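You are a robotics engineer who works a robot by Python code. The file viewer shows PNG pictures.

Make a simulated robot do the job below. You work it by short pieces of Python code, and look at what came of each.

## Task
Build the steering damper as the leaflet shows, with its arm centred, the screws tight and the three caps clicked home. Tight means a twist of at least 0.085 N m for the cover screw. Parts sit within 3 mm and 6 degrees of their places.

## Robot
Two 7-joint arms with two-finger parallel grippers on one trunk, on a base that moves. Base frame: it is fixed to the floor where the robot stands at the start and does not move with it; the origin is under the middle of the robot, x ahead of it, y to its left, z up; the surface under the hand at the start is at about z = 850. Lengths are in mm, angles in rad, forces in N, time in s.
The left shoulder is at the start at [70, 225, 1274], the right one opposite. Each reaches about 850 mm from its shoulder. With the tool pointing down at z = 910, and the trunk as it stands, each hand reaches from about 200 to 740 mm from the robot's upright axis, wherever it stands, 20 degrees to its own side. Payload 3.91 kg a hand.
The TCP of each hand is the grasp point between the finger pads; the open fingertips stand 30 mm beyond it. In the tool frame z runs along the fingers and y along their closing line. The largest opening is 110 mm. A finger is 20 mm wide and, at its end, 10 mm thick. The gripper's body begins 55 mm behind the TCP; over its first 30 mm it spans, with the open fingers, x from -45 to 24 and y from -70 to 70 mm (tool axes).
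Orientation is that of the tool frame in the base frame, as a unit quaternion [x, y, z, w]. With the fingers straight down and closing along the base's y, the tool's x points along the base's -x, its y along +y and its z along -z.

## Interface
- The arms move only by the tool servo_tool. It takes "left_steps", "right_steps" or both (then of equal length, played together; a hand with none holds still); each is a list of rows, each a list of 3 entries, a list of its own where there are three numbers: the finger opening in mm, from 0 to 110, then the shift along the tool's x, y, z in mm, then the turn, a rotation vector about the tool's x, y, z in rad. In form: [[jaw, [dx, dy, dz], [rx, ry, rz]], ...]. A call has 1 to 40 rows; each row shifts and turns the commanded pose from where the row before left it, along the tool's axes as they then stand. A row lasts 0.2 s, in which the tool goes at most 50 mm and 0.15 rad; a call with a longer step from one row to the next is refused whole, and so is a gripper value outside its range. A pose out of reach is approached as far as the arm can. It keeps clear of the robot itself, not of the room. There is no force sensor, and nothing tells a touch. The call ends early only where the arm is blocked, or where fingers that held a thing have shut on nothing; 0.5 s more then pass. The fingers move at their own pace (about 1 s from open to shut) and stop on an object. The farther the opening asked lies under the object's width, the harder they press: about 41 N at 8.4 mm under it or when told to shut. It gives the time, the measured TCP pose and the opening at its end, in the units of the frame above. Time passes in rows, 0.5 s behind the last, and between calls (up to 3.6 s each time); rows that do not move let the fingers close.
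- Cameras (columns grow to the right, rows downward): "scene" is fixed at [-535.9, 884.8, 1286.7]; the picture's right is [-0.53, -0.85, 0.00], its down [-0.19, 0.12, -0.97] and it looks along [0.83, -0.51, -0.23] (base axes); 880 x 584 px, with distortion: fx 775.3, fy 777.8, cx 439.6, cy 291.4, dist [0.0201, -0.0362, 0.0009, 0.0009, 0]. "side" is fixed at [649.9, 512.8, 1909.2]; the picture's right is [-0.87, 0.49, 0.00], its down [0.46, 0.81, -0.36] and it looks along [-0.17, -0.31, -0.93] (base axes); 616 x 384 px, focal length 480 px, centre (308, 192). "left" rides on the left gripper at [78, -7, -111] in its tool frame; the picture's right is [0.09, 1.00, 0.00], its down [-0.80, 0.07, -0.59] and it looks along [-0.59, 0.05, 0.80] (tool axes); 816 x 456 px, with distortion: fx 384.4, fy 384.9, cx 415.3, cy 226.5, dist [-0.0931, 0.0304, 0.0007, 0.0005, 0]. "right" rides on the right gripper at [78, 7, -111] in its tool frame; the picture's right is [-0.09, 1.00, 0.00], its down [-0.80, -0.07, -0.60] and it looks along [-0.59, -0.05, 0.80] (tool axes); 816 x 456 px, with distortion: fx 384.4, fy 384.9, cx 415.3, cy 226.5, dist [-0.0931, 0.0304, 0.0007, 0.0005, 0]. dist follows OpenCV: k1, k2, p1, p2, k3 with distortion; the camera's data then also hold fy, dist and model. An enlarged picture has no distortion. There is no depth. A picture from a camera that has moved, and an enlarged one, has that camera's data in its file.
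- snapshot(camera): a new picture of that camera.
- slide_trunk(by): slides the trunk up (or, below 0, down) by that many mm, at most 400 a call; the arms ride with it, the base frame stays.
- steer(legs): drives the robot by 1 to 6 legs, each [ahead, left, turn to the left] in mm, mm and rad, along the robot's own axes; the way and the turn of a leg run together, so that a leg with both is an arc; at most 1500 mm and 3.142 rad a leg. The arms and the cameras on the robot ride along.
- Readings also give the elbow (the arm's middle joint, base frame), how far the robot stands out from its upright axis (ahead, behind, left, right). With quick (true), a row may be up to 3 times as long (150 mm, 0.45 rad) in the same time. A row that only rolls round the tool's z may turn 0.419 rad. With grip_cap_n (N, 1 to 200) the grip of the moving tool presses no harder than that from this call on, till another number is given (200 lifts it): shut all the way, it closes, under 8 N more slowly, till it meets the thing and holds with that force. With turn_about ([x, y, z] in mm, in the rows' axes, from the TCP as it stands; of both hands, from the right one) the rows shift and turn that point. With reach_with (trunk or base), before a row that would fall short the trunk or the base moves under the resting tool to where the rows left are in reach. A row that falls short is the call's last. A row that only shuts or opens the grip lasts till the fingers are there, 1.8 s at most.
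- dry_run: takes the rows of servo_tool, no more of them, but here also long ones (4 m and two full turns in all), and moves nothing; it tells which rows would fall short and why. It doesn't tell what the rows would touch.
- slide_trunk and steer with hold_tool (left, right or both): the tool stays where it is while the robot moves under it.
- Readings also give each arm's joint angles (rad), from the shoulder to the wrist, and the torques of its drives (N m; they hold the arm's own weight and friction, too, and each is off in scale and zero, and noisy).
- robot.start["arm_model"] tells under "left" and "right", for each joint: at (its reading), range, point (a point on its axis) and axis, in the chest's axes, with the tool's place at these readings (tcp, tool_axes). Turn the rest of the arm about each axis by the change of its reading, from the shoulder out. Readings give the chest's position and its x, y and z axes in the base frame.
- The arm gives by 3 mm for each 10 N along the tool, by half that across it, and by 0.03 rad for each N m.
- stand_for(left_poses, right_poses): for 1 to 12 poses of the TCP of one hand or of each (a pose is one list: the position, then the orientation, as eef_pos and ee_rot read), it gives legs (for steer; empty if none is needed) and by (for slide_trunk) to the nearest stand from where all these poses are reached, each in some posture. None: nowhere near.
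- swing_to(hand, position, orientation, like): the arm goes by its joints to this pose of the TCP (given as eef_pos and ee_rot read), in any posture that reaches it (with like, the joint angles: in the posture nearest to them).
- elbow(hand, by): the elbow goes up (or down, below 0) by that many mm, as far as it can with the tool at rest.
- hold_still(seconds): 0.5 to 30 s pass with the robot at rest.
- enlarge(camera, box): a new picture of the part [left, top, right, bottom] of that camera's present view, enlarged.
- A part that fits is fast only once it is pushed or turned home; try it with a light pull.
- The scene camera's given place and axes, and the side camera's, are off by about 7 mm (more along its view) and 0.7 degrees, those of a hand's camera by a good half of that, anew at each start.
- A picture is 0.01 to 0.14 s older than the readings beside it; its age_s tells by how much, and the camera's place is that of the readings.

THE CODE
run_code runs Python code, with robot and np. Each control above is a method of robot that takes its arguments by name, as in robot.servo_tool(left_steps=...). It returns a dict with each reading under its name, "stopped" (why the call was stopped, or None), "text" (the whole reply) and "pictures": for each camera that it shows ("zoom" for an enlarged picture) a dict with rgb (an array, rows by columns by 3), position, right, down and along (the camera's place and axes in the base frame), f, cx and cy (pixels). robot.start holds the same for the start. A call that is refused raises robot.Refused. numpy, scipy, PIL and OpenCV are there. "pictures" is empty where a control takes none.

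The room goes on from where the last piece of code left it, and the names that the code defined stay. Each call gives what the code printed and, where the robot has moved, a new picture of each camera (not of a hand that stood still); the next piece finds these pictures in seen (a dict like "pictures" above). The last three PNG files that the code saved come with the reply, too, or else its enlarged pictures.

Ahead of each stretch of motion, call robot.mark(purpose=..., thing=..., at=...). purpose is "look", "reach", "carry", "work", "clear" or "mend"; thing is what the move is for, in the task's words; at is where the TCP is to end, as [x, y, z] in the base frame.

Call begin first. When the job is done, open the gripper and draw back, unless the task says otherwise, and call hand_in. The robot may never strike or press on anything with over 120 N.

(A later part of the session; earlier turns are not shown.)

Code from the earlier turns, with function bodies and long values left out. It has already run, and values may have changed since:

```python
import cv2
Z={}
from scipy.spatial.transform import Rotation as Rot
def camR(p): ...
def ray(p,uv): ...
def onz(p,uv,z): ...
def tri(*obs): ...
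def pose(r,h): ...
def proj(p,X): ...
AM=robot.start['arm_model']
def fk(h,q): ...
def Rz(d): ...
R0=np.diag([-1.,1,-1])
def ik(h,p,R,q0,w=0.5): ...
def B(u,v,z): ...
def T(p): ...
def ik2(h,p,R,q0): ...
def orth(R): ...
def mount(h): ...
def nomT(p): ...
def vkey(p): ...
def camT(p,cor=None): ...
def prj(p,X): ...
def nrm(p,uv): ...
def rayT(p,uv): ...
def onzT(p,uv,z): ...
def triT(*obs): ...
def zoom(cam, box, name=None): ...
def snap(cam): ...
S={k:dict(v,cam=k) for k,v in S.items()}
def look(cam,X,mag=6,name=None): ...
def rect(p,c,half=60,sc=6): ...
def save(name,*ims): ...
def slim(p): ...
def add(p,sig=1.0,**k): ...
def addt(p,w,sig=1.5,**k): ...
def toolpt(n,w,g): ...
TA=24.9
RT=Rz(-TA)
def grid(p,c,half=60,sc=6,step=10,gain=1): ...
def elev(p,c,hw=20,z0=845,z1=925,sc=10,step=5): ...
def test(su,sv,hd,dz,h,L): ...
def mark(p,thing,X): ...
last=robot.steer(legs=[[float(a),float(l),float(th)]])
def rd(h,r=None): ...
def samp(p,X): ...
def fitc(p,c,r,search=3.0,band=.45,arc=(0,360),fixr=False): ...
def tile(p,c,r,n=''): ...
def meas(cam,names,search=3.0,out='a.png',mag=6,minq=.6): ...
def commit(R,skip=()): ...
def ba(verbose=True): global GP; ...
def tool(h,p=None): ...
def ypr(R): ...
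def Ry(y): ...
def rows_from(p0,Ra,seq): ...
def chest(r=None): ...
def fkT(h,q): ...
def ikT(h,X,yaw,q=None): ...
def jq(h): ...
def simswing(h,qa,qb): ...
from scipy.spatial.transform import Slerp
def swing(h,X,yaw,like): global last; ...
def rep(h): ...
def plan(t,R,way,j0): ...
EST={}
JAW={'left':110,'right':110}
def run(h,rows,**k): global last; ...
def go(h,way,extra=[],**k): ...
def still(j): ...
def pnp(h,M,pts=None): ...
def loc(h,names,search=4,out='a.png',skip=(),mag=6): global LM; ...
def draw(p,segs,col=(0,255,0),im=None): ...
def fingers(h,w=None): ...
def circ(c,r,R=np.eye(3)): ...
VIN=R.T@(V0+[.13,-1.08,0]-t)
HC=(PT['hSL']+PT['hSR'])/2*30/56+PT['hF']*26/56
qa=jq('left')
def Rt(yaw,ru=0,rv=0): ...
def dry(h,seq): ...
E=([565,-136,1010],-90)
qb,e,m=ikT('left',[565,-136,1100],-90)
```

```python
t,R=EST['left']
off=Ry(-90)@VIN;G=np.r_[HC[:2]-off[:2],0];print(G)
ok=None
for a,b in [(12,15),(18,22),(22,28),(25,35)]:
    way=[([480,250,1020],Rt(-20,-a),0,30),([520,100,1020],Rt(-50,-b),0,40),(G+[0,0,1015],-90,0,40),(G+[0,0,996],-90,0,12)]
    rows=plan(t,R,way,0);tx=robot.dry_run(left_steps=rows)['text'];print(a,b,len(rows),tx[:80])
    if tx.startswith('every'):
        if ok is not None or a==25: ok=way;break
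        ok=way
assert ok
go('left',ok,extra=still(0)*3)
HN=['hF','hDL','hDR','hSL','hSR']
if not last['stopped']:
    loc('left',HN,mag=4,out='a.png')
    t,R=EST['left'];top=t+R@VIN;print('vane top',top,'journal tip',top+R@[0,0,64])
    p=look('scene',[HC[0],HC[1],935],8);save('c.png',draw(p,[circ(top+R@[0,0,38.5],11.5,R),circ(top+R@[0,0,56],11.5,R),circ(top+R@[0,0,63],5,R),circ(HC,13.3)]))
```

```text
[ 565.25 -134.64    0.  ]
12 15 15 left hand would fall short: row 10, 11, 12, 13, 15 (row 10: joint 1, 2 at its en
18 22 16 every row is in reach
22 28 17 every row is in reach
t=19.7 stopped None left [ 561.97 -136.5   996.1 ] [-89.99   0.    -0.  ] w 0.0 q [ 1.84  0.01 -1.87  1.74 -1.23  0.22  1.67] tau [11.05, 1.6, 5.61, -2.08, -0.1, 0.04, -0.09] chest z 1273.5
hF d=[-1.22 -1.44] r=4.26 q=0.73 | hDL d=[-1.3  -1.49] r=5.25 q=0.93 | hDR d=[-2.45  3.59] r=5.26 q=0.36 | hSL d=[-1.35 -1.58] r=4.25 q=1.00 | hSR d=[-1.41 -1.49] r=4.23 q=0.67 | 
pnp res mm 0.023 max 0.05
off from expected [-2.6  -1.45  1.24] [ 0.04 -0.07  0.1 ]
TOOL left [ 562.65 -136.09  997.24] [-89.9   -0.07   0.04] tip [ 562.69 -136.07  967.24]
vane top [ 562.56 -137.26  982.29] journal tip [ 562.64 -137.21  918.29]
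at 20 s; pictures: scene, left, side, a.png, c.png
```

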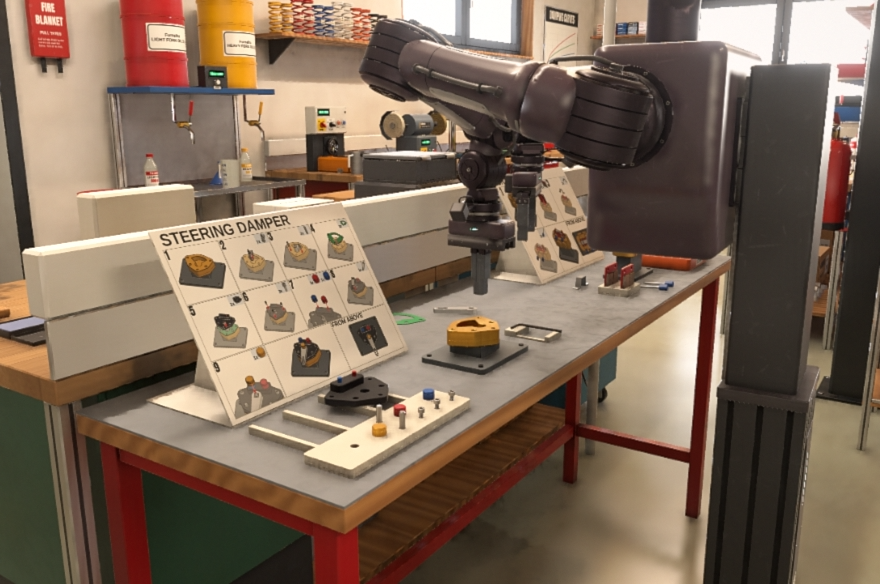

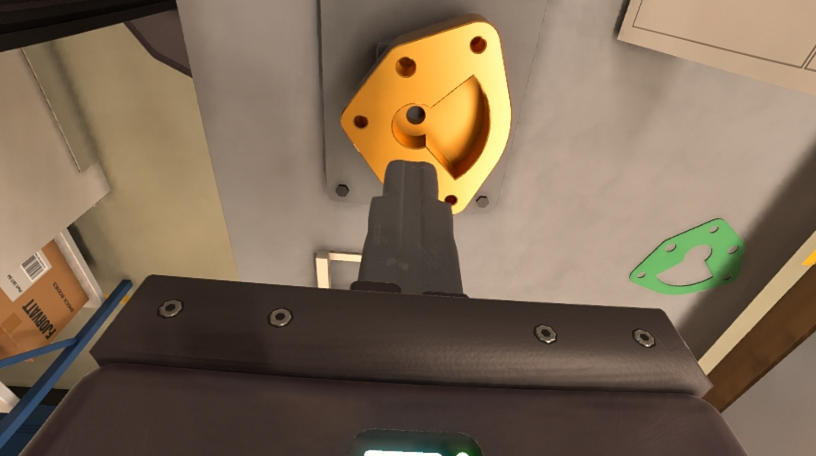

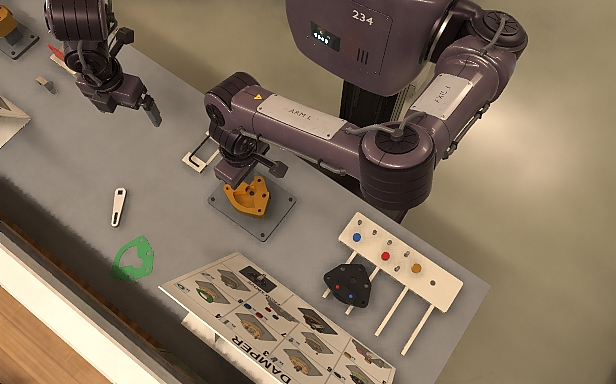

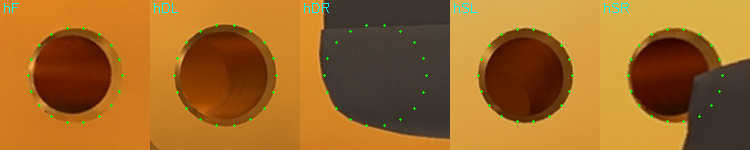

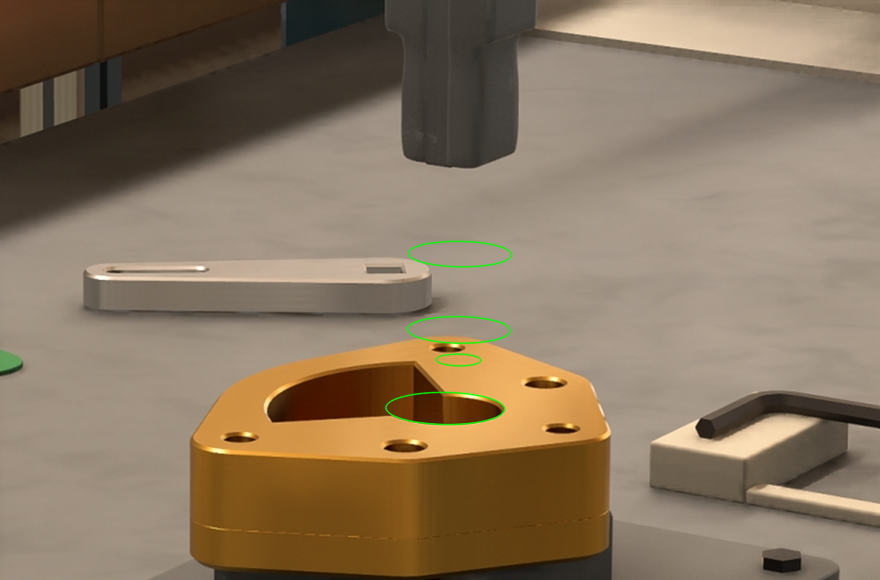

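```python
print(last['text'])
sc=snap('scene');sd=snap('side')
zoom('scene',[380,330,760,584],'a.png');zoom('side',[270,90,540,300],'b.png');save('c.png',snap('right')['rgb'])
```

```text
t: 19.7
left_eef_pos: [567.2, 112.8, 996.1]
left_ee_rot: [0.538, 0.843, 0.0, 0.0]
left_gripper_width: 0.0
left_joint angles: [1.845, 0.007, -1.871, 1.74, -1.23, 0.216, 1.672]
left_joint torques: [11.05, 1.6, 5.61, -2.08, -0.1, 0.04, -0.09]
left_elbow: [420.1, 348.2, 1353.5]
right_eef_pos: [722.1, -106.0, 1058.1]
right_ee_rot: [-0.382, 0.924, -0.001, 0.0]
right_gripper_width: 109.9
right_joint angles: [2.396, 1.162, -2.368, 2.04, -1.419, 0.253, 2.053]
right_joint torques: [10.27, -6.6, 7.98, -1.94, -0.01, 0.03, -0.01]
right_elbow: [583.5, -358.3, 1362.9]
left joints allow a turn about the tool's z of: [3.665, -1.396]
trunk travel left (down, up): [-769.0, 171.0]
robot x, y, heading: [201.3, -5.1, 0.489]
stands out: [463.0, 265.0, 283.0, 575.0]
chest position: [207.2, -5.6, 1273.5]
chest axes: [[0.8808, 0.4734, -0.0038], [-0.4734, 0.8808, 0.002], [0.0043, 0.0001, 1.0]]
at 20 s; pictures: a.png, b.png, c.png
```

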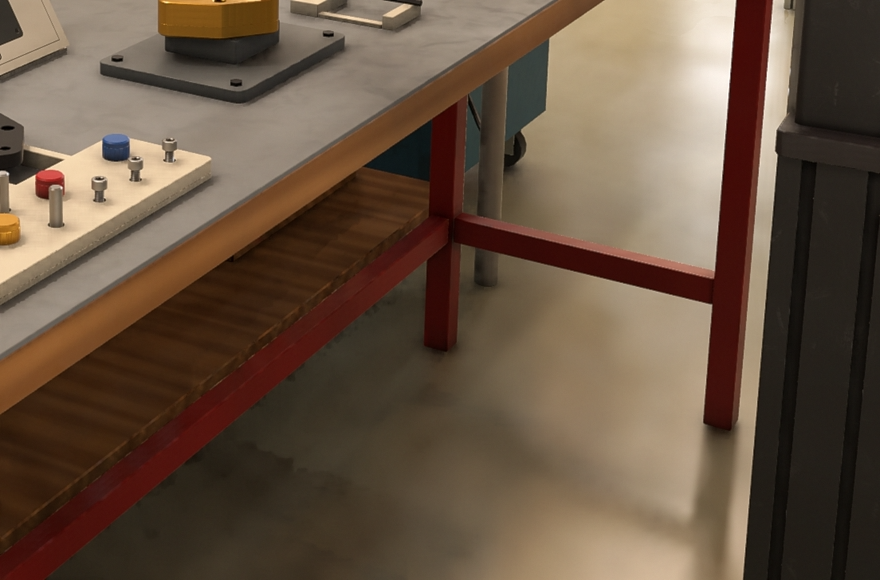

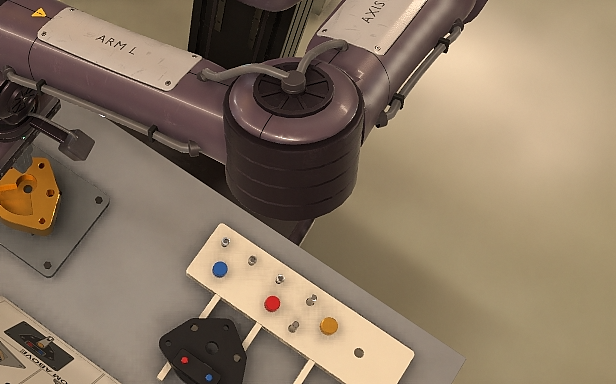

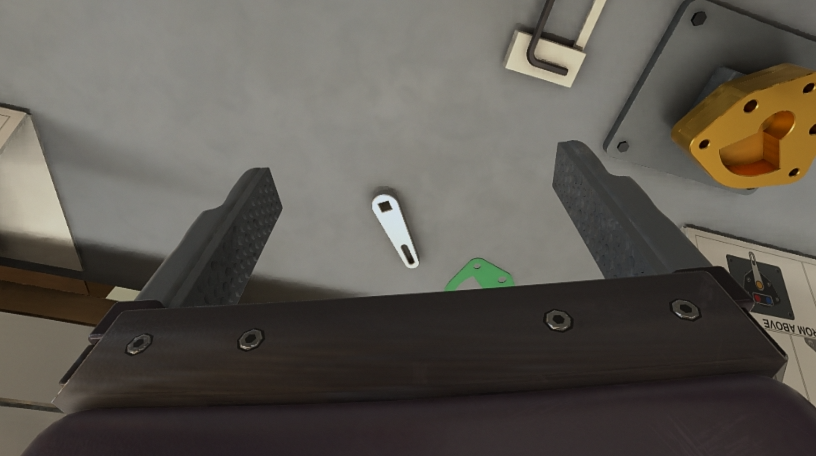

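```python
def br(im,g=.6): return (255*(im/255.)**g).astype(np.uint8)
a=zoom('scene',[300,360,480,480]);b=zoom('scene',[60,330,330,510]);save('a.png',a['rgb'],b['rgb'])
a=zoom('left',[0,0,400,300]);b=zoom('side',[280,100,440,230]);save('b.png',br(a['rgb']),br(b['rgb']))
d1=np.abs(sc['rgb'].astype(int)-S['scene']['rgb']).max(2);d2=np.abs(sd['rgb'].astype(int)-S['side']['rgb']).max(2)
f=lambda d:np.repeat(np.clip(d*5,0,255).astype(np.uint8)[...,None],3,2)
save('c.png',f(d1),f(d2))
```

```text
at 20 s; pictures: a.png, b.png, c.png
```

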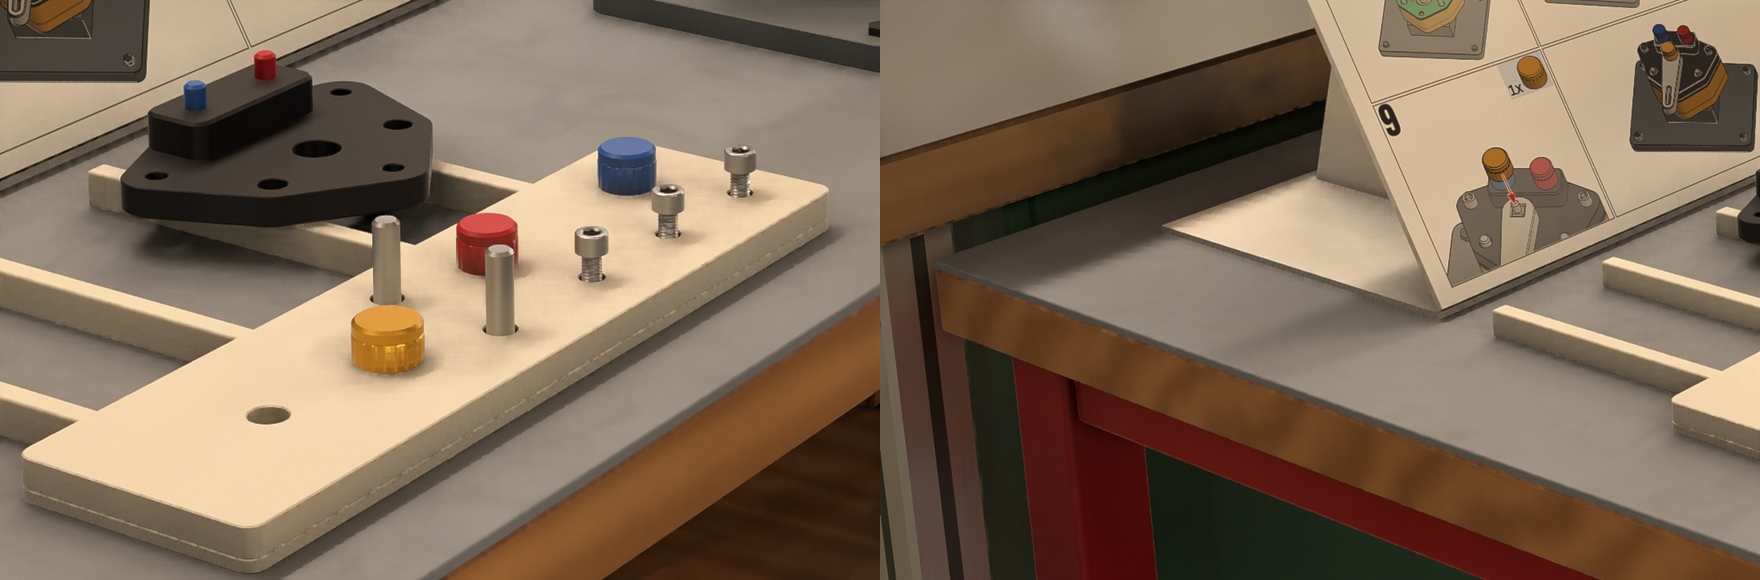

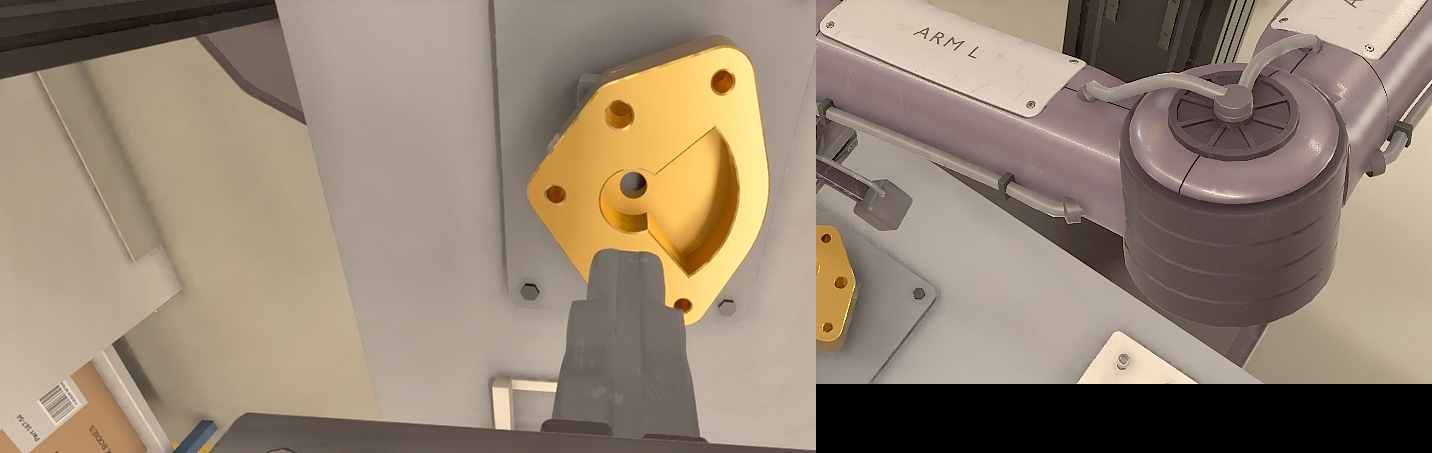

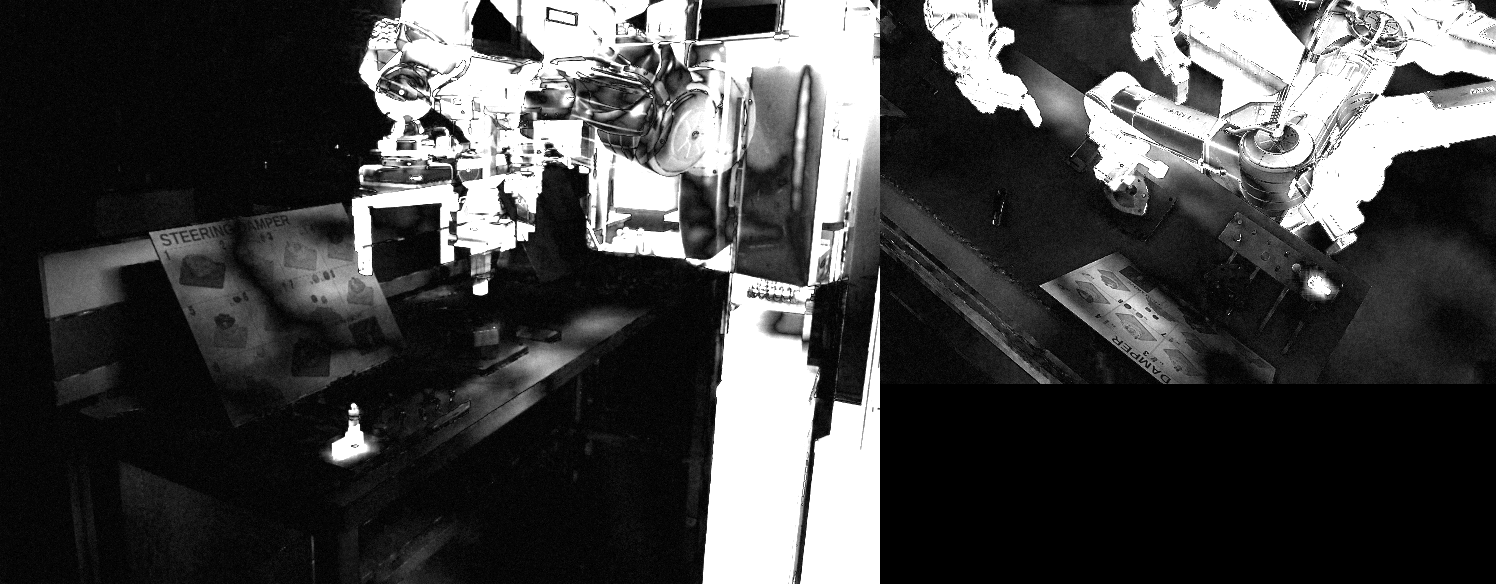

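```python
commit(LM,skip=('hSR',))
for X in ([370,270,1000],[400,250,1000],[420,230,1000]):
    print(X,ikT('left',X,-90),dry('left',[([500,50,1000],-90),(X,-90)])[:100])
X=[400,250,990]
mark('mend','vane shaft',X)
go('left',[([510,50,995],-90,70,45),(X,-90,70,45)])
save('a.png',br(zoom('side',[280,100,440,230])['rgb']))
```

```text
[370, 270, 1000] (array([ 1.38,  1.93, -1.5 ,  2.51, -1.47,  0.02,  0.52]), np.float64(19.67272777924589), np.float64(4.440892098500626e-16)) left hand would fall short: row 2 (row 2: joint 4, 5 at its end (1 is at the shoulder); short by 165
[400, 250, 1000] (array([ 2.39,  1.42, -2.57,  2.51, -1.47, -0.06,  0.97]), np.float64(41.428892487797135), np.float64(2.220446049250313e-16)) left hand would fall short: row 2 (row 2: joint 4, 5 at its end (1 is at the shoulder); short by 118
[420, 230, 1000] (array([ 2.45,  1.45, -2.57,  2.51, -1.47, -0.03,  0.95]), np.float64(19.232746501831272), np.float64(2.220446049250313e-16)) left hand would fall short: row 2 (row 2: joint 4, 5 at its end (1 is at the shoulder); short by 83.
t=22.1 stopped None left [452.85 157.36 991.  ] [-90.15   0.22   0.13] w 69.7 q [ 1.75  1.22 -1.84  2.52 -1.46 -0.05  1.23] tau [6.44, -1.21, 3.92, 1.19, -0.1, 0.04, 0.02] chest z 1273.7
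at 22 s; pictures: scene, left, side, a.png
```

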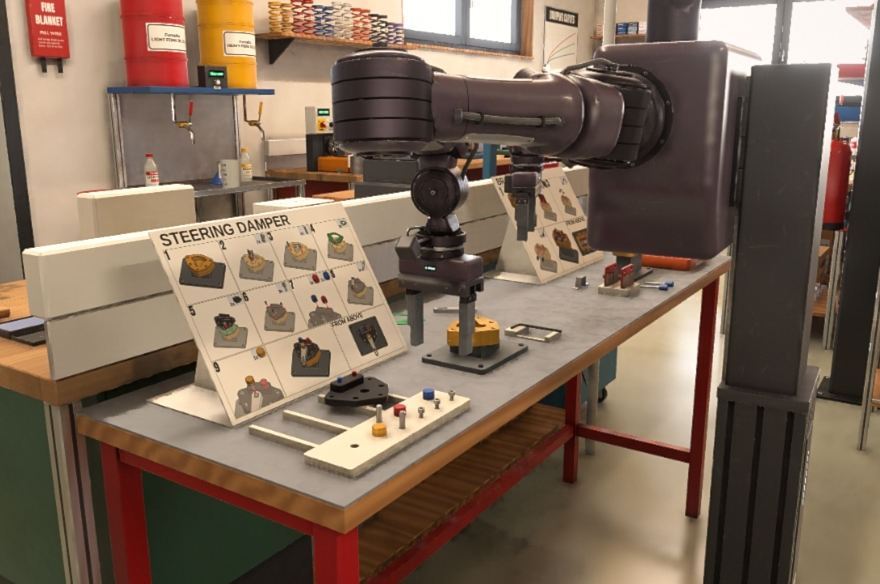

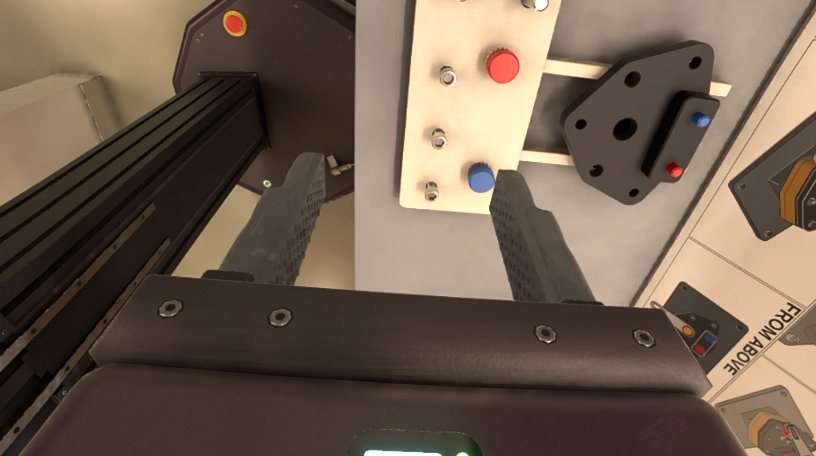

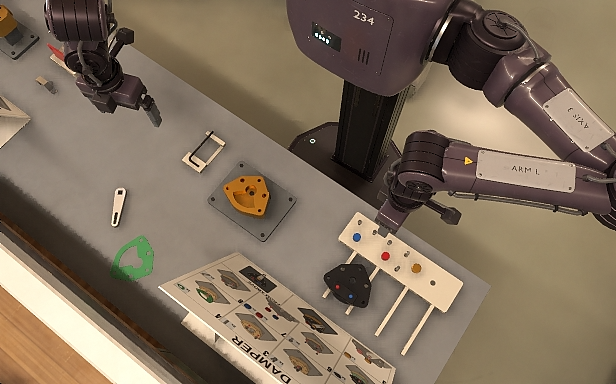

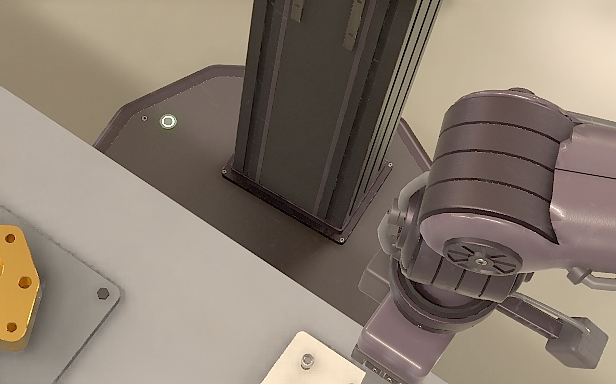

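```python
print(last['text'])
EST.pop('left');loc('left',['red','blue','cF','cDR','cDL','cC','cB','cR','cSL','cSR'],mag=4,out=None);commit(LM)
Z['l_drop']=zoom('left',[250,130,386,206]);save('a.png',br(Z['l_drop']['rgb']))
Z['l_base']=zoom('left',[160,0,400,210]);save('b.png',br(Z['l_base']['rgb']))
Z['d_base']=zoom('side',[280,100,440,230])
```

```text
t: 22.1
left_eef_pos: [344.5, 333.4, 991.0]
left_ee_rot: [0.539, 0.842, -0.001, -0.002]
left_gripper_width: 69.7
left_joint angles: [1.745, 1.216, -1.843, 2.517, -1.459, -0.052, 1.23]
left_joint torques: [6.44, -1.21, 3.92, 1.19, -0.1, 0.04, 0.02]
left_elbow: [132.9, 522.3, 1290.1]
left hand out of reach, approached as far as the arm can: row 9 (row 9: joint 4, 5 at its end (1 is at the shoulder); short by 31.0 mm and 0.0 rad)
right_eef_pos: [722.3, -105.6, 1057.9]
right_ee_rot: [-0.382, 0.924, -0.001, -0.001]
right_gripper_width: 109.9
right_joint angles: [2.393, 1.162, -2.37, 2.035, -1.417, 0.253, 2.047]
right_joint torques: [10.66, -6.34, 8.11, -1.81, -0.1, 0.02, 0.03]
right_elbow: [587.7, -359.3, 1360.8]
left joints allow a turn about the tool's z of: [4.189, -1.745]
trunk travel left (down, up): [-769.0, 171.0]
robot x, y, heading: [201.3, -5.1, 0.489]
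stands out: [464.0, 265.0, 563.0, 573.0]
chest position: [205.5, -4.0, 1273.7]
chest axes: [[0.8808, 0.4734, -0.0034], [-0.4734, 0.8808, 0.0007], [0.0033, 0.001, 1.0]]
red d=[-1.98 -1.35] r=7.99 q=0.88 | blue d=[-1.99 -1.56] r=8.13 q=0.58 | cF d=[-2.01 -1.4 ] r=3.74 q=0.81 | cDR d=[-2.07 -1.4 ] r=4.93 q=0.88 | cDL d=[-1.99 -1.38] r=4.94 q=0.92 | cC d=[-1.97 -1.43] r=7.89 q=0.82 | cB d=[-2.04 -1.49] r=2.58 q=0.76 | cR d=[-2.25 -1.41] r=2.56 q=0.74 | cSL d=[-2.08 -1.49] r=3.73 q=0.66 | cSR d=[-2.12 -1.44] r=3.68 q=0.64 | 
pnp res mm 0.041 max 0.11
TOOL left [452.87 157.96 991.56] [-90.04   0.14   0.14] tip [452.8  158.03 961.56]
at 22 s; pictures: a.png, b.png
```

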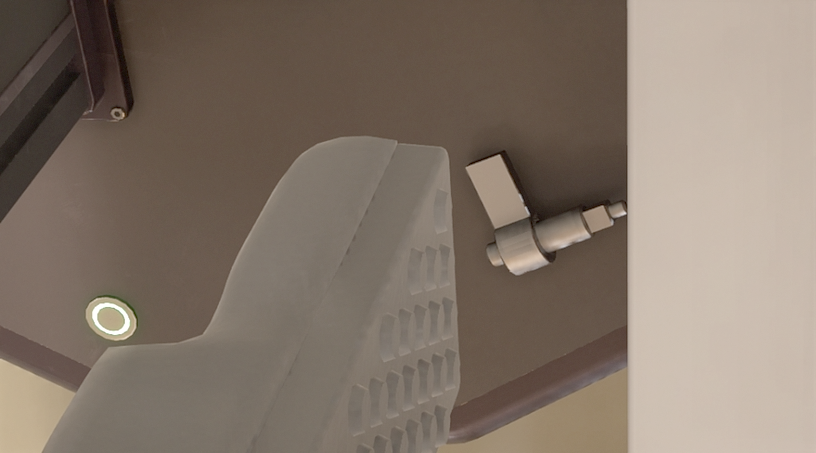

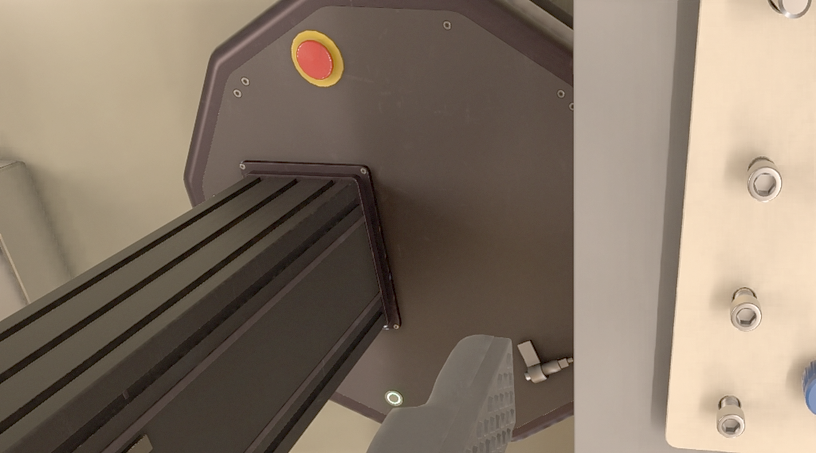

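```python
print(triT((Z['l_drop'],(111,318)),(Z['d_base'],(168,121))))
print(triT((Z['l_drop'],(118,114)),(Z['d_base'],(224.5,172))))
print(triT((Z['l_base'],(363,171)),(Z['d_base'],(342,240))))
def rob():
    x,y,h=last['robot x, y, heading'];return RT@np.array([x,y,0.]),Rz(np.degrees(h)-TA)
rb,RB=rob();print(rb,ypr(RB@R0))
for z in (120,150,180,210):
    a=onzT(Z['l_drop'],(494,255),z);b=onzT(Z['l_drop'],(624,208),z);c=onzT(Z['l_drop'],(485,158),z)
    print(z,np.linalg.norm(a-b),RB.T@(a-rb),RB.T@(b-rb),RB.T@(c-rb))
save('a.png',np.zeros((8,8,3),np.uint8))
```

```text
(array([ 112.74, -281.84,  259.3 ]), array([1.64, 1.64]))
(array([ 133.46, -178.23,  270.86]), array([1.31, 1.31]))
(array([123.84,  -5.98, 272.5 ]), array([1.16, 1.16]))
[180.44 -89.38   0.  ] [ 3.12  0.   -0.  ]
120 71.97214460484327 [  61.31 -226.66  120.  ] [ 127.32 -197.97  120.  ] [  61.7  -173.91  120.  ]
150 69.77157473861126 [  68.14 -210.18  150.  ] [ 132.14 -182.38  150.  ] [  68.52 -159.04  150.  ]
180 67.57100487237926 [  74.97 -193.71  180.  ] [ 136.95 -166.78  180.  ] [  75.34 -144.18  180.  ]
210 65.37043500614728 [  81.8  -177.23  210.  ] [ 141.76 -151.18  210.  ] [  82.16 -129.32  210.  ]
at 22 s; pictures: a.png
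```

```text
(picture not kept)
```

```python
zz=269
ja=onzT(Z['l_drop'],(494,255),zz);tb=onzT(Z['l_drop'],(624,208),zz);vt=onzT(Z['l_drop'],(485,158),zz-3)
ax=(tb-ja)/np.linalg.norm(tb-ja);bx=np.cross([0,0,1],ax);print(ja,tb,vt,ax)
Gp=ja+ax*36
def graspR(lean,s):
    z=-(np.cos(np.radians(lean))*np.array([0,0,1.])+np.sin(np.radians(lean))*ax);y=s*bx;return np.array([np.cross(y,z),y,z]).T
EST['right']=rd('right')
for h in ('right','left'):
  for lean in (0,45):
    for dz in (-4,10,30,80):
        R=graspR(lean,1);X=Gp+[0,0,dz]-R[:,2]*30
        print(h,lean,dz,dry(h,[(X,R)])[25:260])
```

```text
[ 283.41 -228.82  269.  ] [ 337.99 -201.49  269.  ] [ 280.71 -185.65  266.  ] [0.89 0.45 0.  ]
right 0 -4 rt: row 1 (row 1: the arm is stretched; short by 150.0 mm and 0.017 rad; the last pose is in reach with the trunk moved by -200.0 mm; with reach_with the robot looks for a place from which the rows are in reach)
right 0 10 rt: row 1 (row 1: the arm is stretched; short by 134.0 mm and 0.017 rad; the last pose is in reach with the trunk moved by -200.0 mm; with reach_with the robot looks for a place from which the rows are in reach)
right 0 30 rt: row 1 (row 1: the arm is stretched; short by 112.0 mm and 0.017 rad; the last pose is in reach with the trunk moved by -150.0 mm; with reach_with the robot looks for a place from which the rows are in reach)
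right 0 80 rt: row 1 (row 1: the arm is stretched; short by 56.0 mm and 0.0 rad; the last pose is in reach with the trunk moved by -100.0 mm; with reach_with the robot looks for a place from which the rows are in reach)
right 45 -4 rt: row 1 (row 1: joint 3 at its end (1 is at the shoulder); short by 264.0 mm and 0.244 rad; no clear posture reaches the last pose from here; it does with the base 0.0 mm ahead and 200.0 to the left and the trunk moved by -300.0; wit
right 45 10 rt: row 1 (row 1: joint 3 at its end (1 is at the shoulder); short by 249.0 mm and 0.227 rad; the last pose is in reach with the trunk moved by -300.0 mm; with reach_with the robot looks for a place from which the rows are in reach)
right 45 30 rt: row 1 (row 1: joint 3 at its end (1 is at the shoulder); short by 229.0 mm and 0.227 rad; the last pose is in reach with the trunk moved by -300.0 mm; with reach_with the robot looks for a place from which the rows are in reach)
right 45 80 rt: row 1 (row 1: the arm can't take that pose from this posture; short by 188.0 mm and 0.192 rad; the last pose is in reach with the trunk moved by -250.0 mm; with reach_with the robot looks for a place from which the rows are in reac
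left 0 -4 t: row 1 (row 1: the arm would meet the robot's body; short by 250.0 mm and 0.628 rad; the last pose is in reach with the trunk moved by -350.0 mm; with reach_with the robot looks for a place from which the rows are in reach)
left 0 10 t: row 1 (row 1: the arm would meet the robot's body; short by 238.0 mm and 0.611 rad; the last pose is in reach with the trunk moved by -350.0 mm; with reach_with the robot looks for a place from which the rows are in reach)
left 0 30 t: row 1 (row 1: the arm would meet the robot's body; short by 223.0 mm and 0.593 rad; the last pose is in reach with the trunk moved by -300.0 mm; with reach_with the robot looks for a place from which the rows are in reach)
left 0 80 t: row 1 (row 1: the arm would meet the robot's body; short by 181.0 mm and 0.506 rad; the last pose is in reach with the trunk moved by -250.0 mm; with reach_with the robot looks for a place from which the rows are in reach)
left 45 -4 t: row 1 (row 1: the arm would meet the robot's body; short by 326.0 mm and 0.873 rad; no clear posture reaches the last pose from here; it does with the base 0.0 mm ahead and -450.0 to the left and the trunk moved by -300.0; with reac
left 45 10 t: row 1 (row 1: the arm would meet the robot's body; short by 314.0 mm and 0.855 rad; the last pose is in reach with the trunk moved by -400.0 mm; with reach_with the robot looks for a place from which the rows are in reach)
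left 45 30 t: row 1 (row 1: the arm would meet the robot's body; short by 297.0 mm and 0.82 rad; the last pose is in reach with the trunk moved by -350.0 mm; with reach_with the robot looks for a place from which the rows are in reach)
left 45 80 t: row 1 (row 1: the arm would meet the robot's body; short by 255.0 mm and 0.75 rad; the last pose is in reach with the trunk moved by -300.0 mm; with reach_with the robot looks for a place from which the rows are in reach)
at 22 s; pictures: scene, side
```

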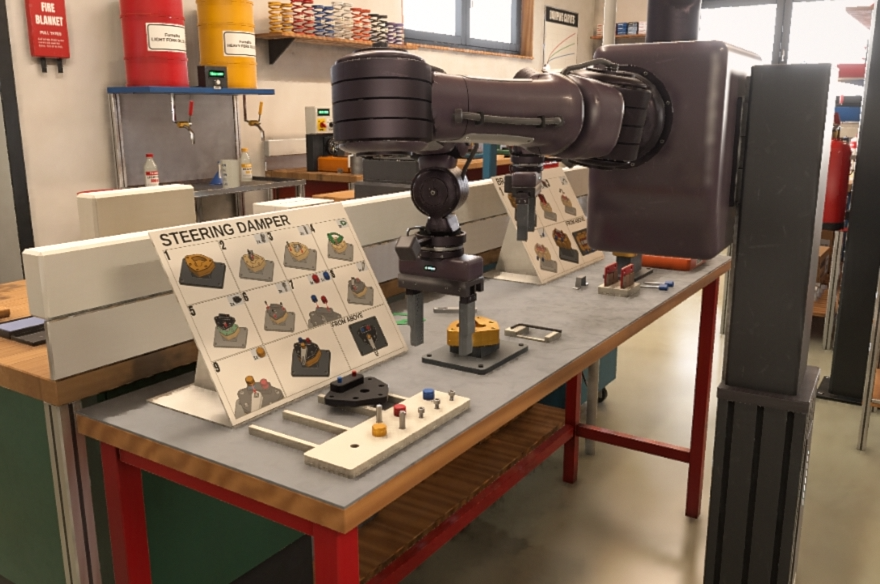

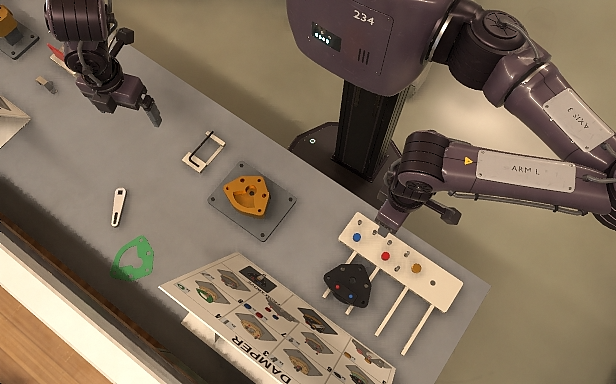

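```python
c0,C0=np.array([184.3,-90.3,1273.5]),Rz(3.35)@Rot.from_rotvec([0,.0035,0]).as_matrix()
def ikR(h,X,R,q,dz=0): return ik2(h,C0.T@(np.array(X)-c0-[0,0,dz]),C0.T@R,np.array(q,float))
def fkR(h,q,dz=0):
    t,R,P=fk(h,q);c=c0+[0,0,dz];return c+C0@t,C0@R,c+P@C0.T
rng=np.random.default_rng(0)
def sols(h,X,R,dz=0,n=14):
    lo,hi=np.array(AM[h]['range']).T;out=[]
    for i in range(n):
        q,e,m=ikR(h,X,R,rng.uniform(lo+.3,hi-.3),dz)
        if e<1: out.append((m,q))
    out.sort(key=lambda a:-a[0])
    for m,q in out[:4]: print('    m %.2f'%m,q,'elbow',fkR(h,q,dz)[2][3].round())
Fp=np.array([bx,[0,0,1.],ax]).T   # vane frame at pick: (vane dir, n, axis) -> (u,v,z)
for L in (35,50):
  for s in (1,):
    R=graspR(L,s);X=Gp-R[:,2]*30
    for dz in (-280,-360): print('pick',L,s,dz);sols('right',X,R,dz)
    R2=Fp.T@R;X2=np.r_[HC[:2],918]-R2[:,2]*30
    for dz in (0,-150): print('place',L,s,dz);sols('right',X2,R2,dz)
```

```text
pick 35 1 -280
    m 0.46 [ 0.04  0.11 -0.68  0.85 -1.01 -1.28  1.15] elbow [ 291. -333.  694.]
    m 0.40 [ 0.07  0.12 -0.74  0.82 -1.06 -1.23  1.23] elbow [ 301. -333.  696.]
    m 0.40 [ 0.08  0.12 -0.75  0.82 -1.07 -1.22  1.25] elbow [ 303. -333.  696.]
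    m 0.39 [ 0.08  0.12 -0.75  0.81 -1.07 -1.22  1.25] elbow [ 303. -333.  696.]
pick 35 1 -360
    m 0.35 [ 0.88  0.18 -2.2   1.32 -1.12 -0.05  2.43] elbow [ 487. -337.  713.]
    m 0.29 [-0.36  0.1  -0.48  1.47 -0.16 -1.71  0.27] elbow [ 175. -340.  627.]
    m 0.29 [-0.35  0.13 -0.58  1.47  0.21 -1.72 -0.  ] elbow [ 179. -345.  626.]
    m 0.29 [-0.34  0.13 -0.6   1.47  0.28 -1.72 -0.06] elbow [ 181. -346.  626.]
place 35 1 0
place 35 1 -150
pick 50 1 -280
    m 0.31 [ 0.13 -0.09 -0.46  0.49 -0.52 -1.51  0.58] elbow [ 319. -274.  700.]
    m 0.31 [ 0.1  -0.09 -0.45  0.54 -0.42 -1.54  0.48] elbow [ 310. -274.  699.]
    m 0.31 [ 0.16 -0.09 -0.47  0.45 -0.58 -1.49  0.63] elbow [ 326. -273.  702.]
pick 50 1 -360
    m 0.18 [ 0.81 -0.06 -2.3   0.88 -1.29  0.33  2.25] elbow [ 468. -269.  697.]
    m 0.12 [-0.19  0.   -0.49  1.19 -0.01 -1.89  0.12] elbow [ 222. -306.  616.]
    m 0.12 [-0.2  -0.   -0.49  1.19 -0.02 -1.89  0.13] elbow [ 222. -306.  616.]
    m 0.12 [-0.19  0.01 -0.51  1.19  0.04 -1.89  0.09] elbow [ 223. -307.  615.]
place 50 1 0
place 50 1 -150
    m 0.00 [ 2.37 -0.4  -2.25  1.65 -1.43  0.89 -1.61] elbow [ 452. -171. 1309.]
at 22 s; pictures: none, as the robot has not moved
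```

```python
q0=np.array([2.2,0,-2.2,1.8,-1.2,.7,-1.5])
for L in (50,55,60):
  for ang in (0,25):
    R2=Rz(ang)@Fp.T@graspR(L,1);X2=np.r_[HC[:2],918]-R2[:,2]*30
    for dv in (0,60,150):
        o=[]
        for dz in (60,0,-80,-160):
            q,e,m=ikR('right',X2-[0,dv,0],R2,q0,dz);o.append('%5.1f/%.2f'%(e,m))
        print(L,ang,dv,o,q)
for L in (50,55,60):
    for dz in (0,3,6):
        R=graspR(L,1);X=Gp+[0,0,dz]-R[:,2]*30
        print(L,dz,dry('right',[(X,R)]).split(';')[2][:90])
print('floor seen',[onzT(S['side'],uv,0).round() for uv in [(300,0),(450,0),(615,0),(615,200)]])
p=snap('left');o,d=ray(p,(103,78));print('cabinet',RT@(o-d*o[2]/d[2]));o,d=ray(p,(118,135));print(RT@(o-d*o[2]/d[2]))
save('a.png',np.zeros((8,8,3),np.uint8))
```

```text
50 0 0 ['  5.5/0.00', '  2.5/0.00', '  0.2/0.00', '  0.3/0.00'] [ 2.41 -0.4  -2.24  1.65 -1.43  0.91 -1.63]
50 0 60 ['  0.1/0.06', '  0.1/0.12', '  0.1/0.12', '  0.1/0.12'] [ 2.51 -0.28 -2.32  1.88 -1.24  0.87 -1.52]
50 0 150 ['  0.1/0.09', '  0.0/0.09', '  0.0/0.12', '  0.0/0.14'] [ 2.54 -0.06 -2.43  2.1  -1.22  0.7  -1.56]
50 25 0 ['  2.1/0.00', '  0.2/0.00', '  0.1/0.00', '  0.1/0.02'] [ 2.59 -0.38 -2.15  1.92 -1.21  0.72 -1.68]
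50 25 60 ['  0.1/0.06', '  0.1/0.11', '  0.1/0.13', '  0.1/0.18'] [ 2.59 -0.22 -2.2   2.1  -1.19  0.61 -1.66]
50 25 150 ['  0.1/0.07', '  0.0/0.11', '  0.0/0.17', '  0.0/0.19'] [ 2.62  0.01 -2.33  2.32 -1.19  0.43 -1.71]
55 0 0 ['  0.1/0.05', '  0.1/0.04', '  0.1/0.05', '  0.1/0.05'] [ 2.51 -0.35 -2.27  1.75 -1.21  0.94 -1.5 ]
55 0 60 ['  0.1/0.13', '  0.1/0.18', '  0.1/0.21', '  0.1/0.22'] [ 2.52 -0.18 -2.3   1.93 -1.2   0.83 -1.49]
55 0 150 ['  0.0/0.11', '  0.0/0.12', '  0.0/0.14', '  0.0/0.15'] [ 2.56  0.05 -2.42  2.13 -1.2   0.67 -1.56]
55 25 0 ['  0.1/0.06', '  0.1/0.05', '  0.1/0.07', '  0.1/0.12'] [ 2.58 -0.28 -2.15  1.95 -1.17  0.69 -1.68]
55 25 60 ['  0.1/0.13', '  0.1/0.19', '  0.1/0.22', '  0.0/0.28'] [ 2.59 -0.13 -2.2   2.13 -1.15  0.59 -1.68]
55 25 150 ['  0.0/0.10', '  0.0/0.12', '  0.0/0.18', '  0.0/0.18'] [ 2.61  0.13 -2.32  2.33 -1.2   0.41 -1.78]
60 0 0 ['  0.1/0.13', '  0.1/0.13', '  0.1/0.15', '  0.1/0.16'] [ 2.5  -0.24 -2.23  1.81 -1.17  0.89 -1.45]
60 0 60 ['  0.1/0.19', '  0.0/0.23', '  0.0/0.26', '  0.0/0.28'] [ 2.53 -0.08 -2.29  1.98 -1.16  0.79 -1.47]
60 0 150 ['  0.0/0.16', '  0.0/0.15', '  0.0/0.16', '  0.0/0.17'] [ 2.56  0.16 -2.4   2.16 -1.21  0.63 -1.59]
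60 25 0 ['  0.1/0.14', '  0.1/0.14', '  0.1/0.16', '  0.0/0.21'] [ 2.56 -0.19 -2.14  1.99 -1.13  0.67 -1.68]
60 25 60 ['  0.1/0.20', '  0.0/0.25', '  0.0/0.31', '  0.0/0.34'] [ 2.59 -0.03 -2.21  2.15 -1.12  0.58 -1.71]
60 25 150 ['  0.0/0.15', '  0.0/0.15', '  0.0/0.20', '  0.0/0.18'] [ 2.6   0.25 -2.32  2.34 -1.21  0.41 -1.84]
50 0  the last pose is in reach with the trunk moved by -350.0 mm
50 3  the last pose is in reach with the trunk moved by -350.0 mm
50 6  the last pose is in reach with the trunk moved by -350.0 mm
55 0  no clear posture reaches the last pose from here
55 3  the last pose is in reach with the trunk moved by -350.0 mm
55 6  the last pose is in reach with the trunk moved by -350.0 mm
60 0  no clear posture reaches the last pose from here
60 3  the last pose is in reach with the trunk moved by -350.0 mm
60 6  the last pose is in reach with the trunk moved by -350.0 mm
floor seen [array([-600., -867.,    0.]), array([-1047.,  -259.,     0.]), array([-1540.,   413.,     0.]), array([-529.,  846.,    0.])]
cabinet [-443.95 -118.56    0.  ]
[-462.59 -297.62    0.  ]
at 22 s; pictures: scene, side, a.png
```

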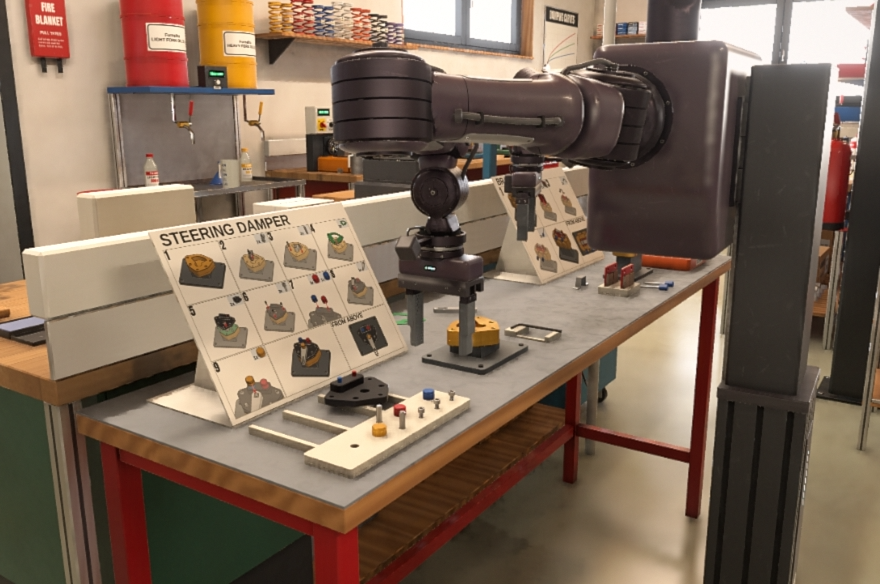

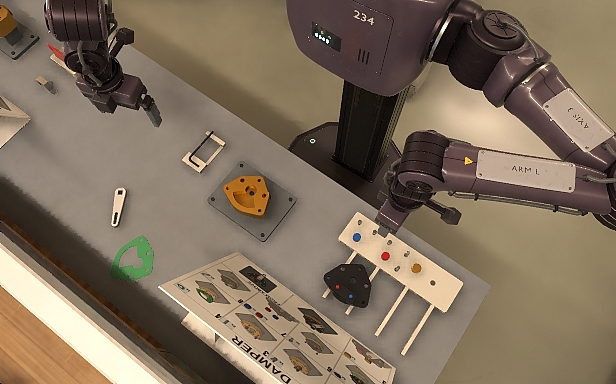

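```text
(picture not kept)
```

```python
save('a.png',cv2.resize(S['side']['rgb'][0:130,330:540],None,fx=4,fy=4,interpolation=cv2.INTER_CUBIC),br(zoom('left',[0,20,230,200])['rgb']))
print([onzT(S['side'],uv,0).round() for uv in [(397,12),(425,45)]])
RG=graspR(58,1);Rs=rd('right')[1];sl=Slerp([0,1],Rot.from_matrix([Rs,RG]))
W=lambda x,y,z: rb+RB@np.array([x,y,z],float)
pre=Gp+[0,0,4+45+340]+ax*25-RG[:,2]*30
way=[(W(320,-340,980),Rs),(W(290,-300,830),sl(.15).as_matrix()),(W(230,-200,730),sl(.55).as_matrix()),(pre,RG)]
q=jq('right');t0,Ra=rd('right')
for X,R in way:
    for s in (.34,.67,1):
        q,e,m=ikR('right',t0+(X-t0)*s,Slerp([0,1],Rot.from_matrix([Ra,R]))(s).as_matrix(),q);print(q,'%.1f %.2f'%(e,m),(RB.T@(fkR('right',q)[2][3]-rb)).round())
    t0,Ra=X,R
print(dry('right',way))
WAYR=[(RB.T@(X-rb),RB.T@R) for X,R in way];GpR=RB.T@(Gp-rb);axR=RB.T@ax
```

```text
[array([-825., -434.,    0.]), array([-736., -218.,    0.])]
[ 2.28  1.28 -2.3   2.13 -1.44  0.14  2.07] 0.1 0.02 [ 158. -511. 1329.]
[ 2.19  1.4  -2.25  2.21 -1.46  0.04  2.06] 0.1 0.00 [ 134. -521. 1301.]
[ 2.07  1.51 -2.19  2.29 -1.46 -0.06  2.04] 0.1 0.01 [ 108. -527. 1279.]
[ 1.87  1.4  -2.21  2.24 -1.31 -0.15  2.08] 0.0 0.15 [ 139. -521. 1280.]
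[ 1.67  1.27 -2.2   2.17 -1.19 -0.22  2.11] 0.0 0.27 [ 176. -510. 1271.]
[ 1.48  1.14 -2.18  2.06 -1.1  -0.27  2.13] 0.0 0.36 [ 210. -494. 1249.]
[ 1.38  0.9  -2.19  1.95 -1.12 -0.2   2.27] 0.0 0.35 [ 266. -452. 1224.]
[ 1.29  0.67 -2.21  1.8  -1.13 -0.1   2.36] 0.0 0.33 [ 303. -402. 1193.]
[ 1.19  0.46 -2.23  1.6  -1.15  0.03  2.4 ] 0.0 0.31 [ 323. -345. 1158.]
[ 1.11  0.24 -2.27  1.39 -1.2   0.21  2.4 ] 0.0 0.27 [ 330. -285. 1131.]
[ 1.01  0.03 -2.34  1.1  -1.27  0.41  2.32] 0.1 0.20 [ 317. -221. 1101.]
[ 0.8  -0.27 -2.54  0.6  -1.41  0.71  2.1 ] 0.5 0.02 [ 265. -138. 1062.]
every row is in reach
at 22 s; pictures: scene, side, a.png
```

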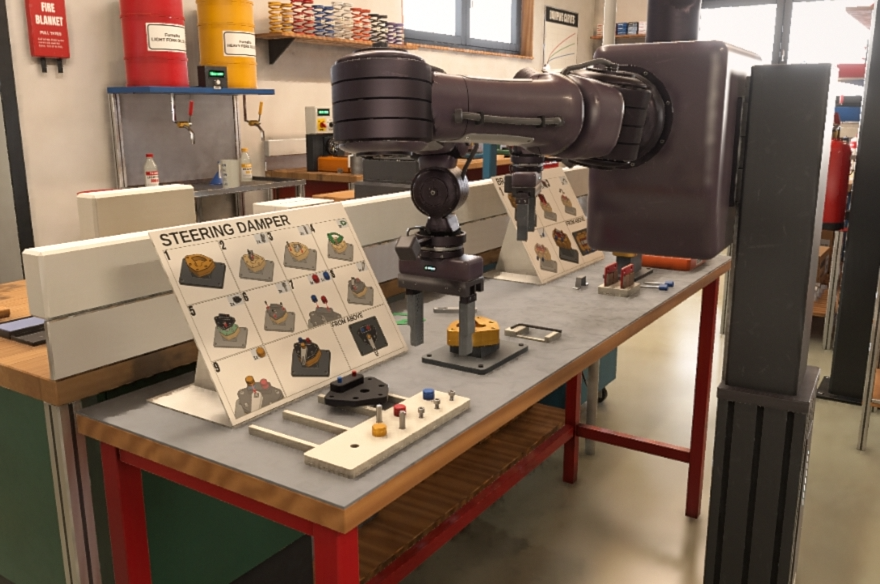

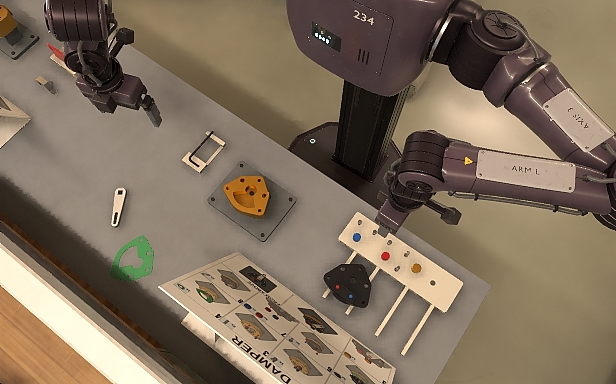

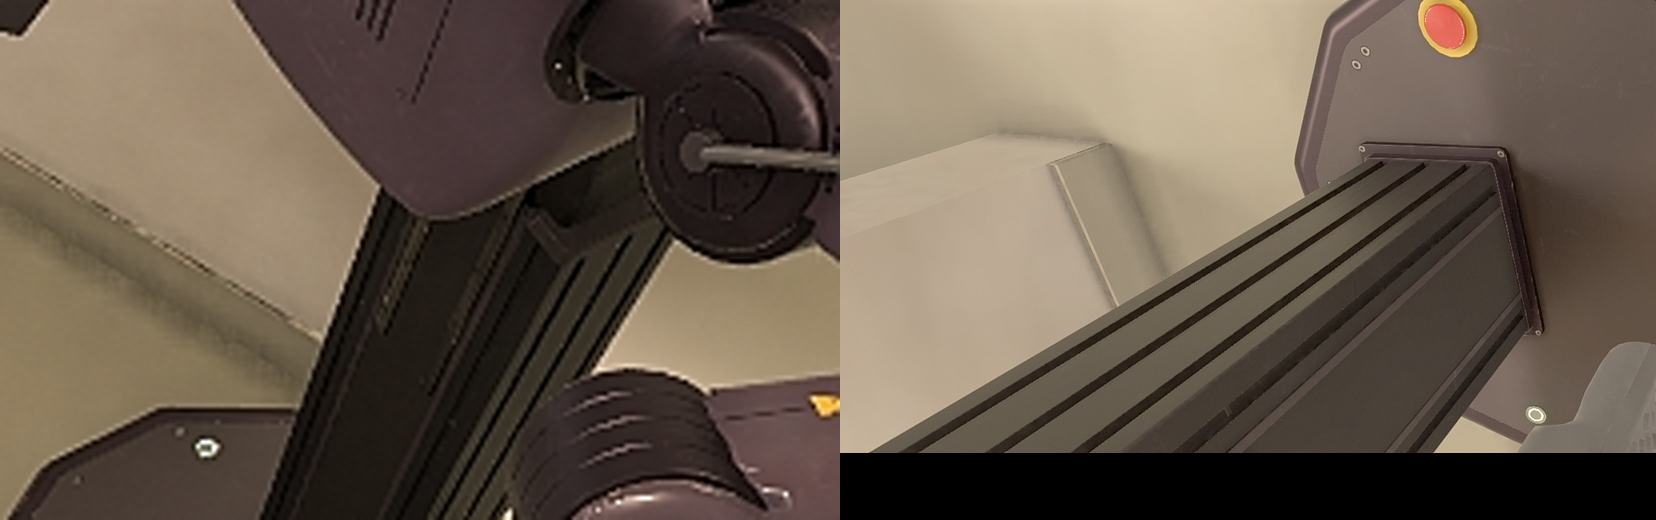

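```python
RGR=RB.T@RG
mark('mend','vane shaft',W(411-230,-335,1060))
last=robot.steer(legs=[[-230,20,0]]);rb,RB=rob();print(last['stopped'],rb,ypr(RB@R0))
assert not last['stopped']
EST['right']=rd('right');Rs=EST['right'][1];RG=RB@RGR;sl=Slerp([0,1],Rot.from_matrix([Rs,RG]))
Gp=W(*GpR);ax=RB@axR;bx=np.cross([0,0,1],ax)
pre=Gp+[0,0,4+70+400]+ax*15-RG[:,2]*30
way=[(W(335,-245,980),Rs,40,45,25),(W(300,-215,850),sl(.15).as_matrix(),40,45,25),(W(235,-170,780),sl(.55).as_matrix(),40,45,25),(pre,RG,40,45)]
def safe(h,way,extra=[],**k):
    rows=plan(*EST[h],way,JAW[h]);tx=robot.dry_run(**{h+'_steps':rows[:40]})['text']
    assert tx.startswith('every'),tx
    s=go(h,way,extra,**k)
    assert not s and 'out of reach' not in last['text'],last['text']
mark('mend','vane shaft',pre)
safe('right',way)
print(last['stands out'],T(last['right_elbow']),T(last['left_elbow']),rd('left')[0])
```

```text
None [-49.69 -82.11   0.  ] [ 3.63  0.   -0.  ]
t=27.9 stopped None right [ 122.58 -186.    761.1 ] [ 44.06  49.03 -36.05] w 39.9 q [ 1.12 -0.   -2.33  1.32 -1.35  0.56  2.44] tau [11.65, -3.0, 4.2, 1.3, -1.22, 0.72, 0.06] chest z 1274.0
[408.0, 265.0, 565.0, 289.0] [ 299.48 -272.08 1131.2 ] [ 110.92  429.2  1290.1 ] [221.94 168.19 990.6 ]
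at 28 s; pictures: scene, right, left, side
```

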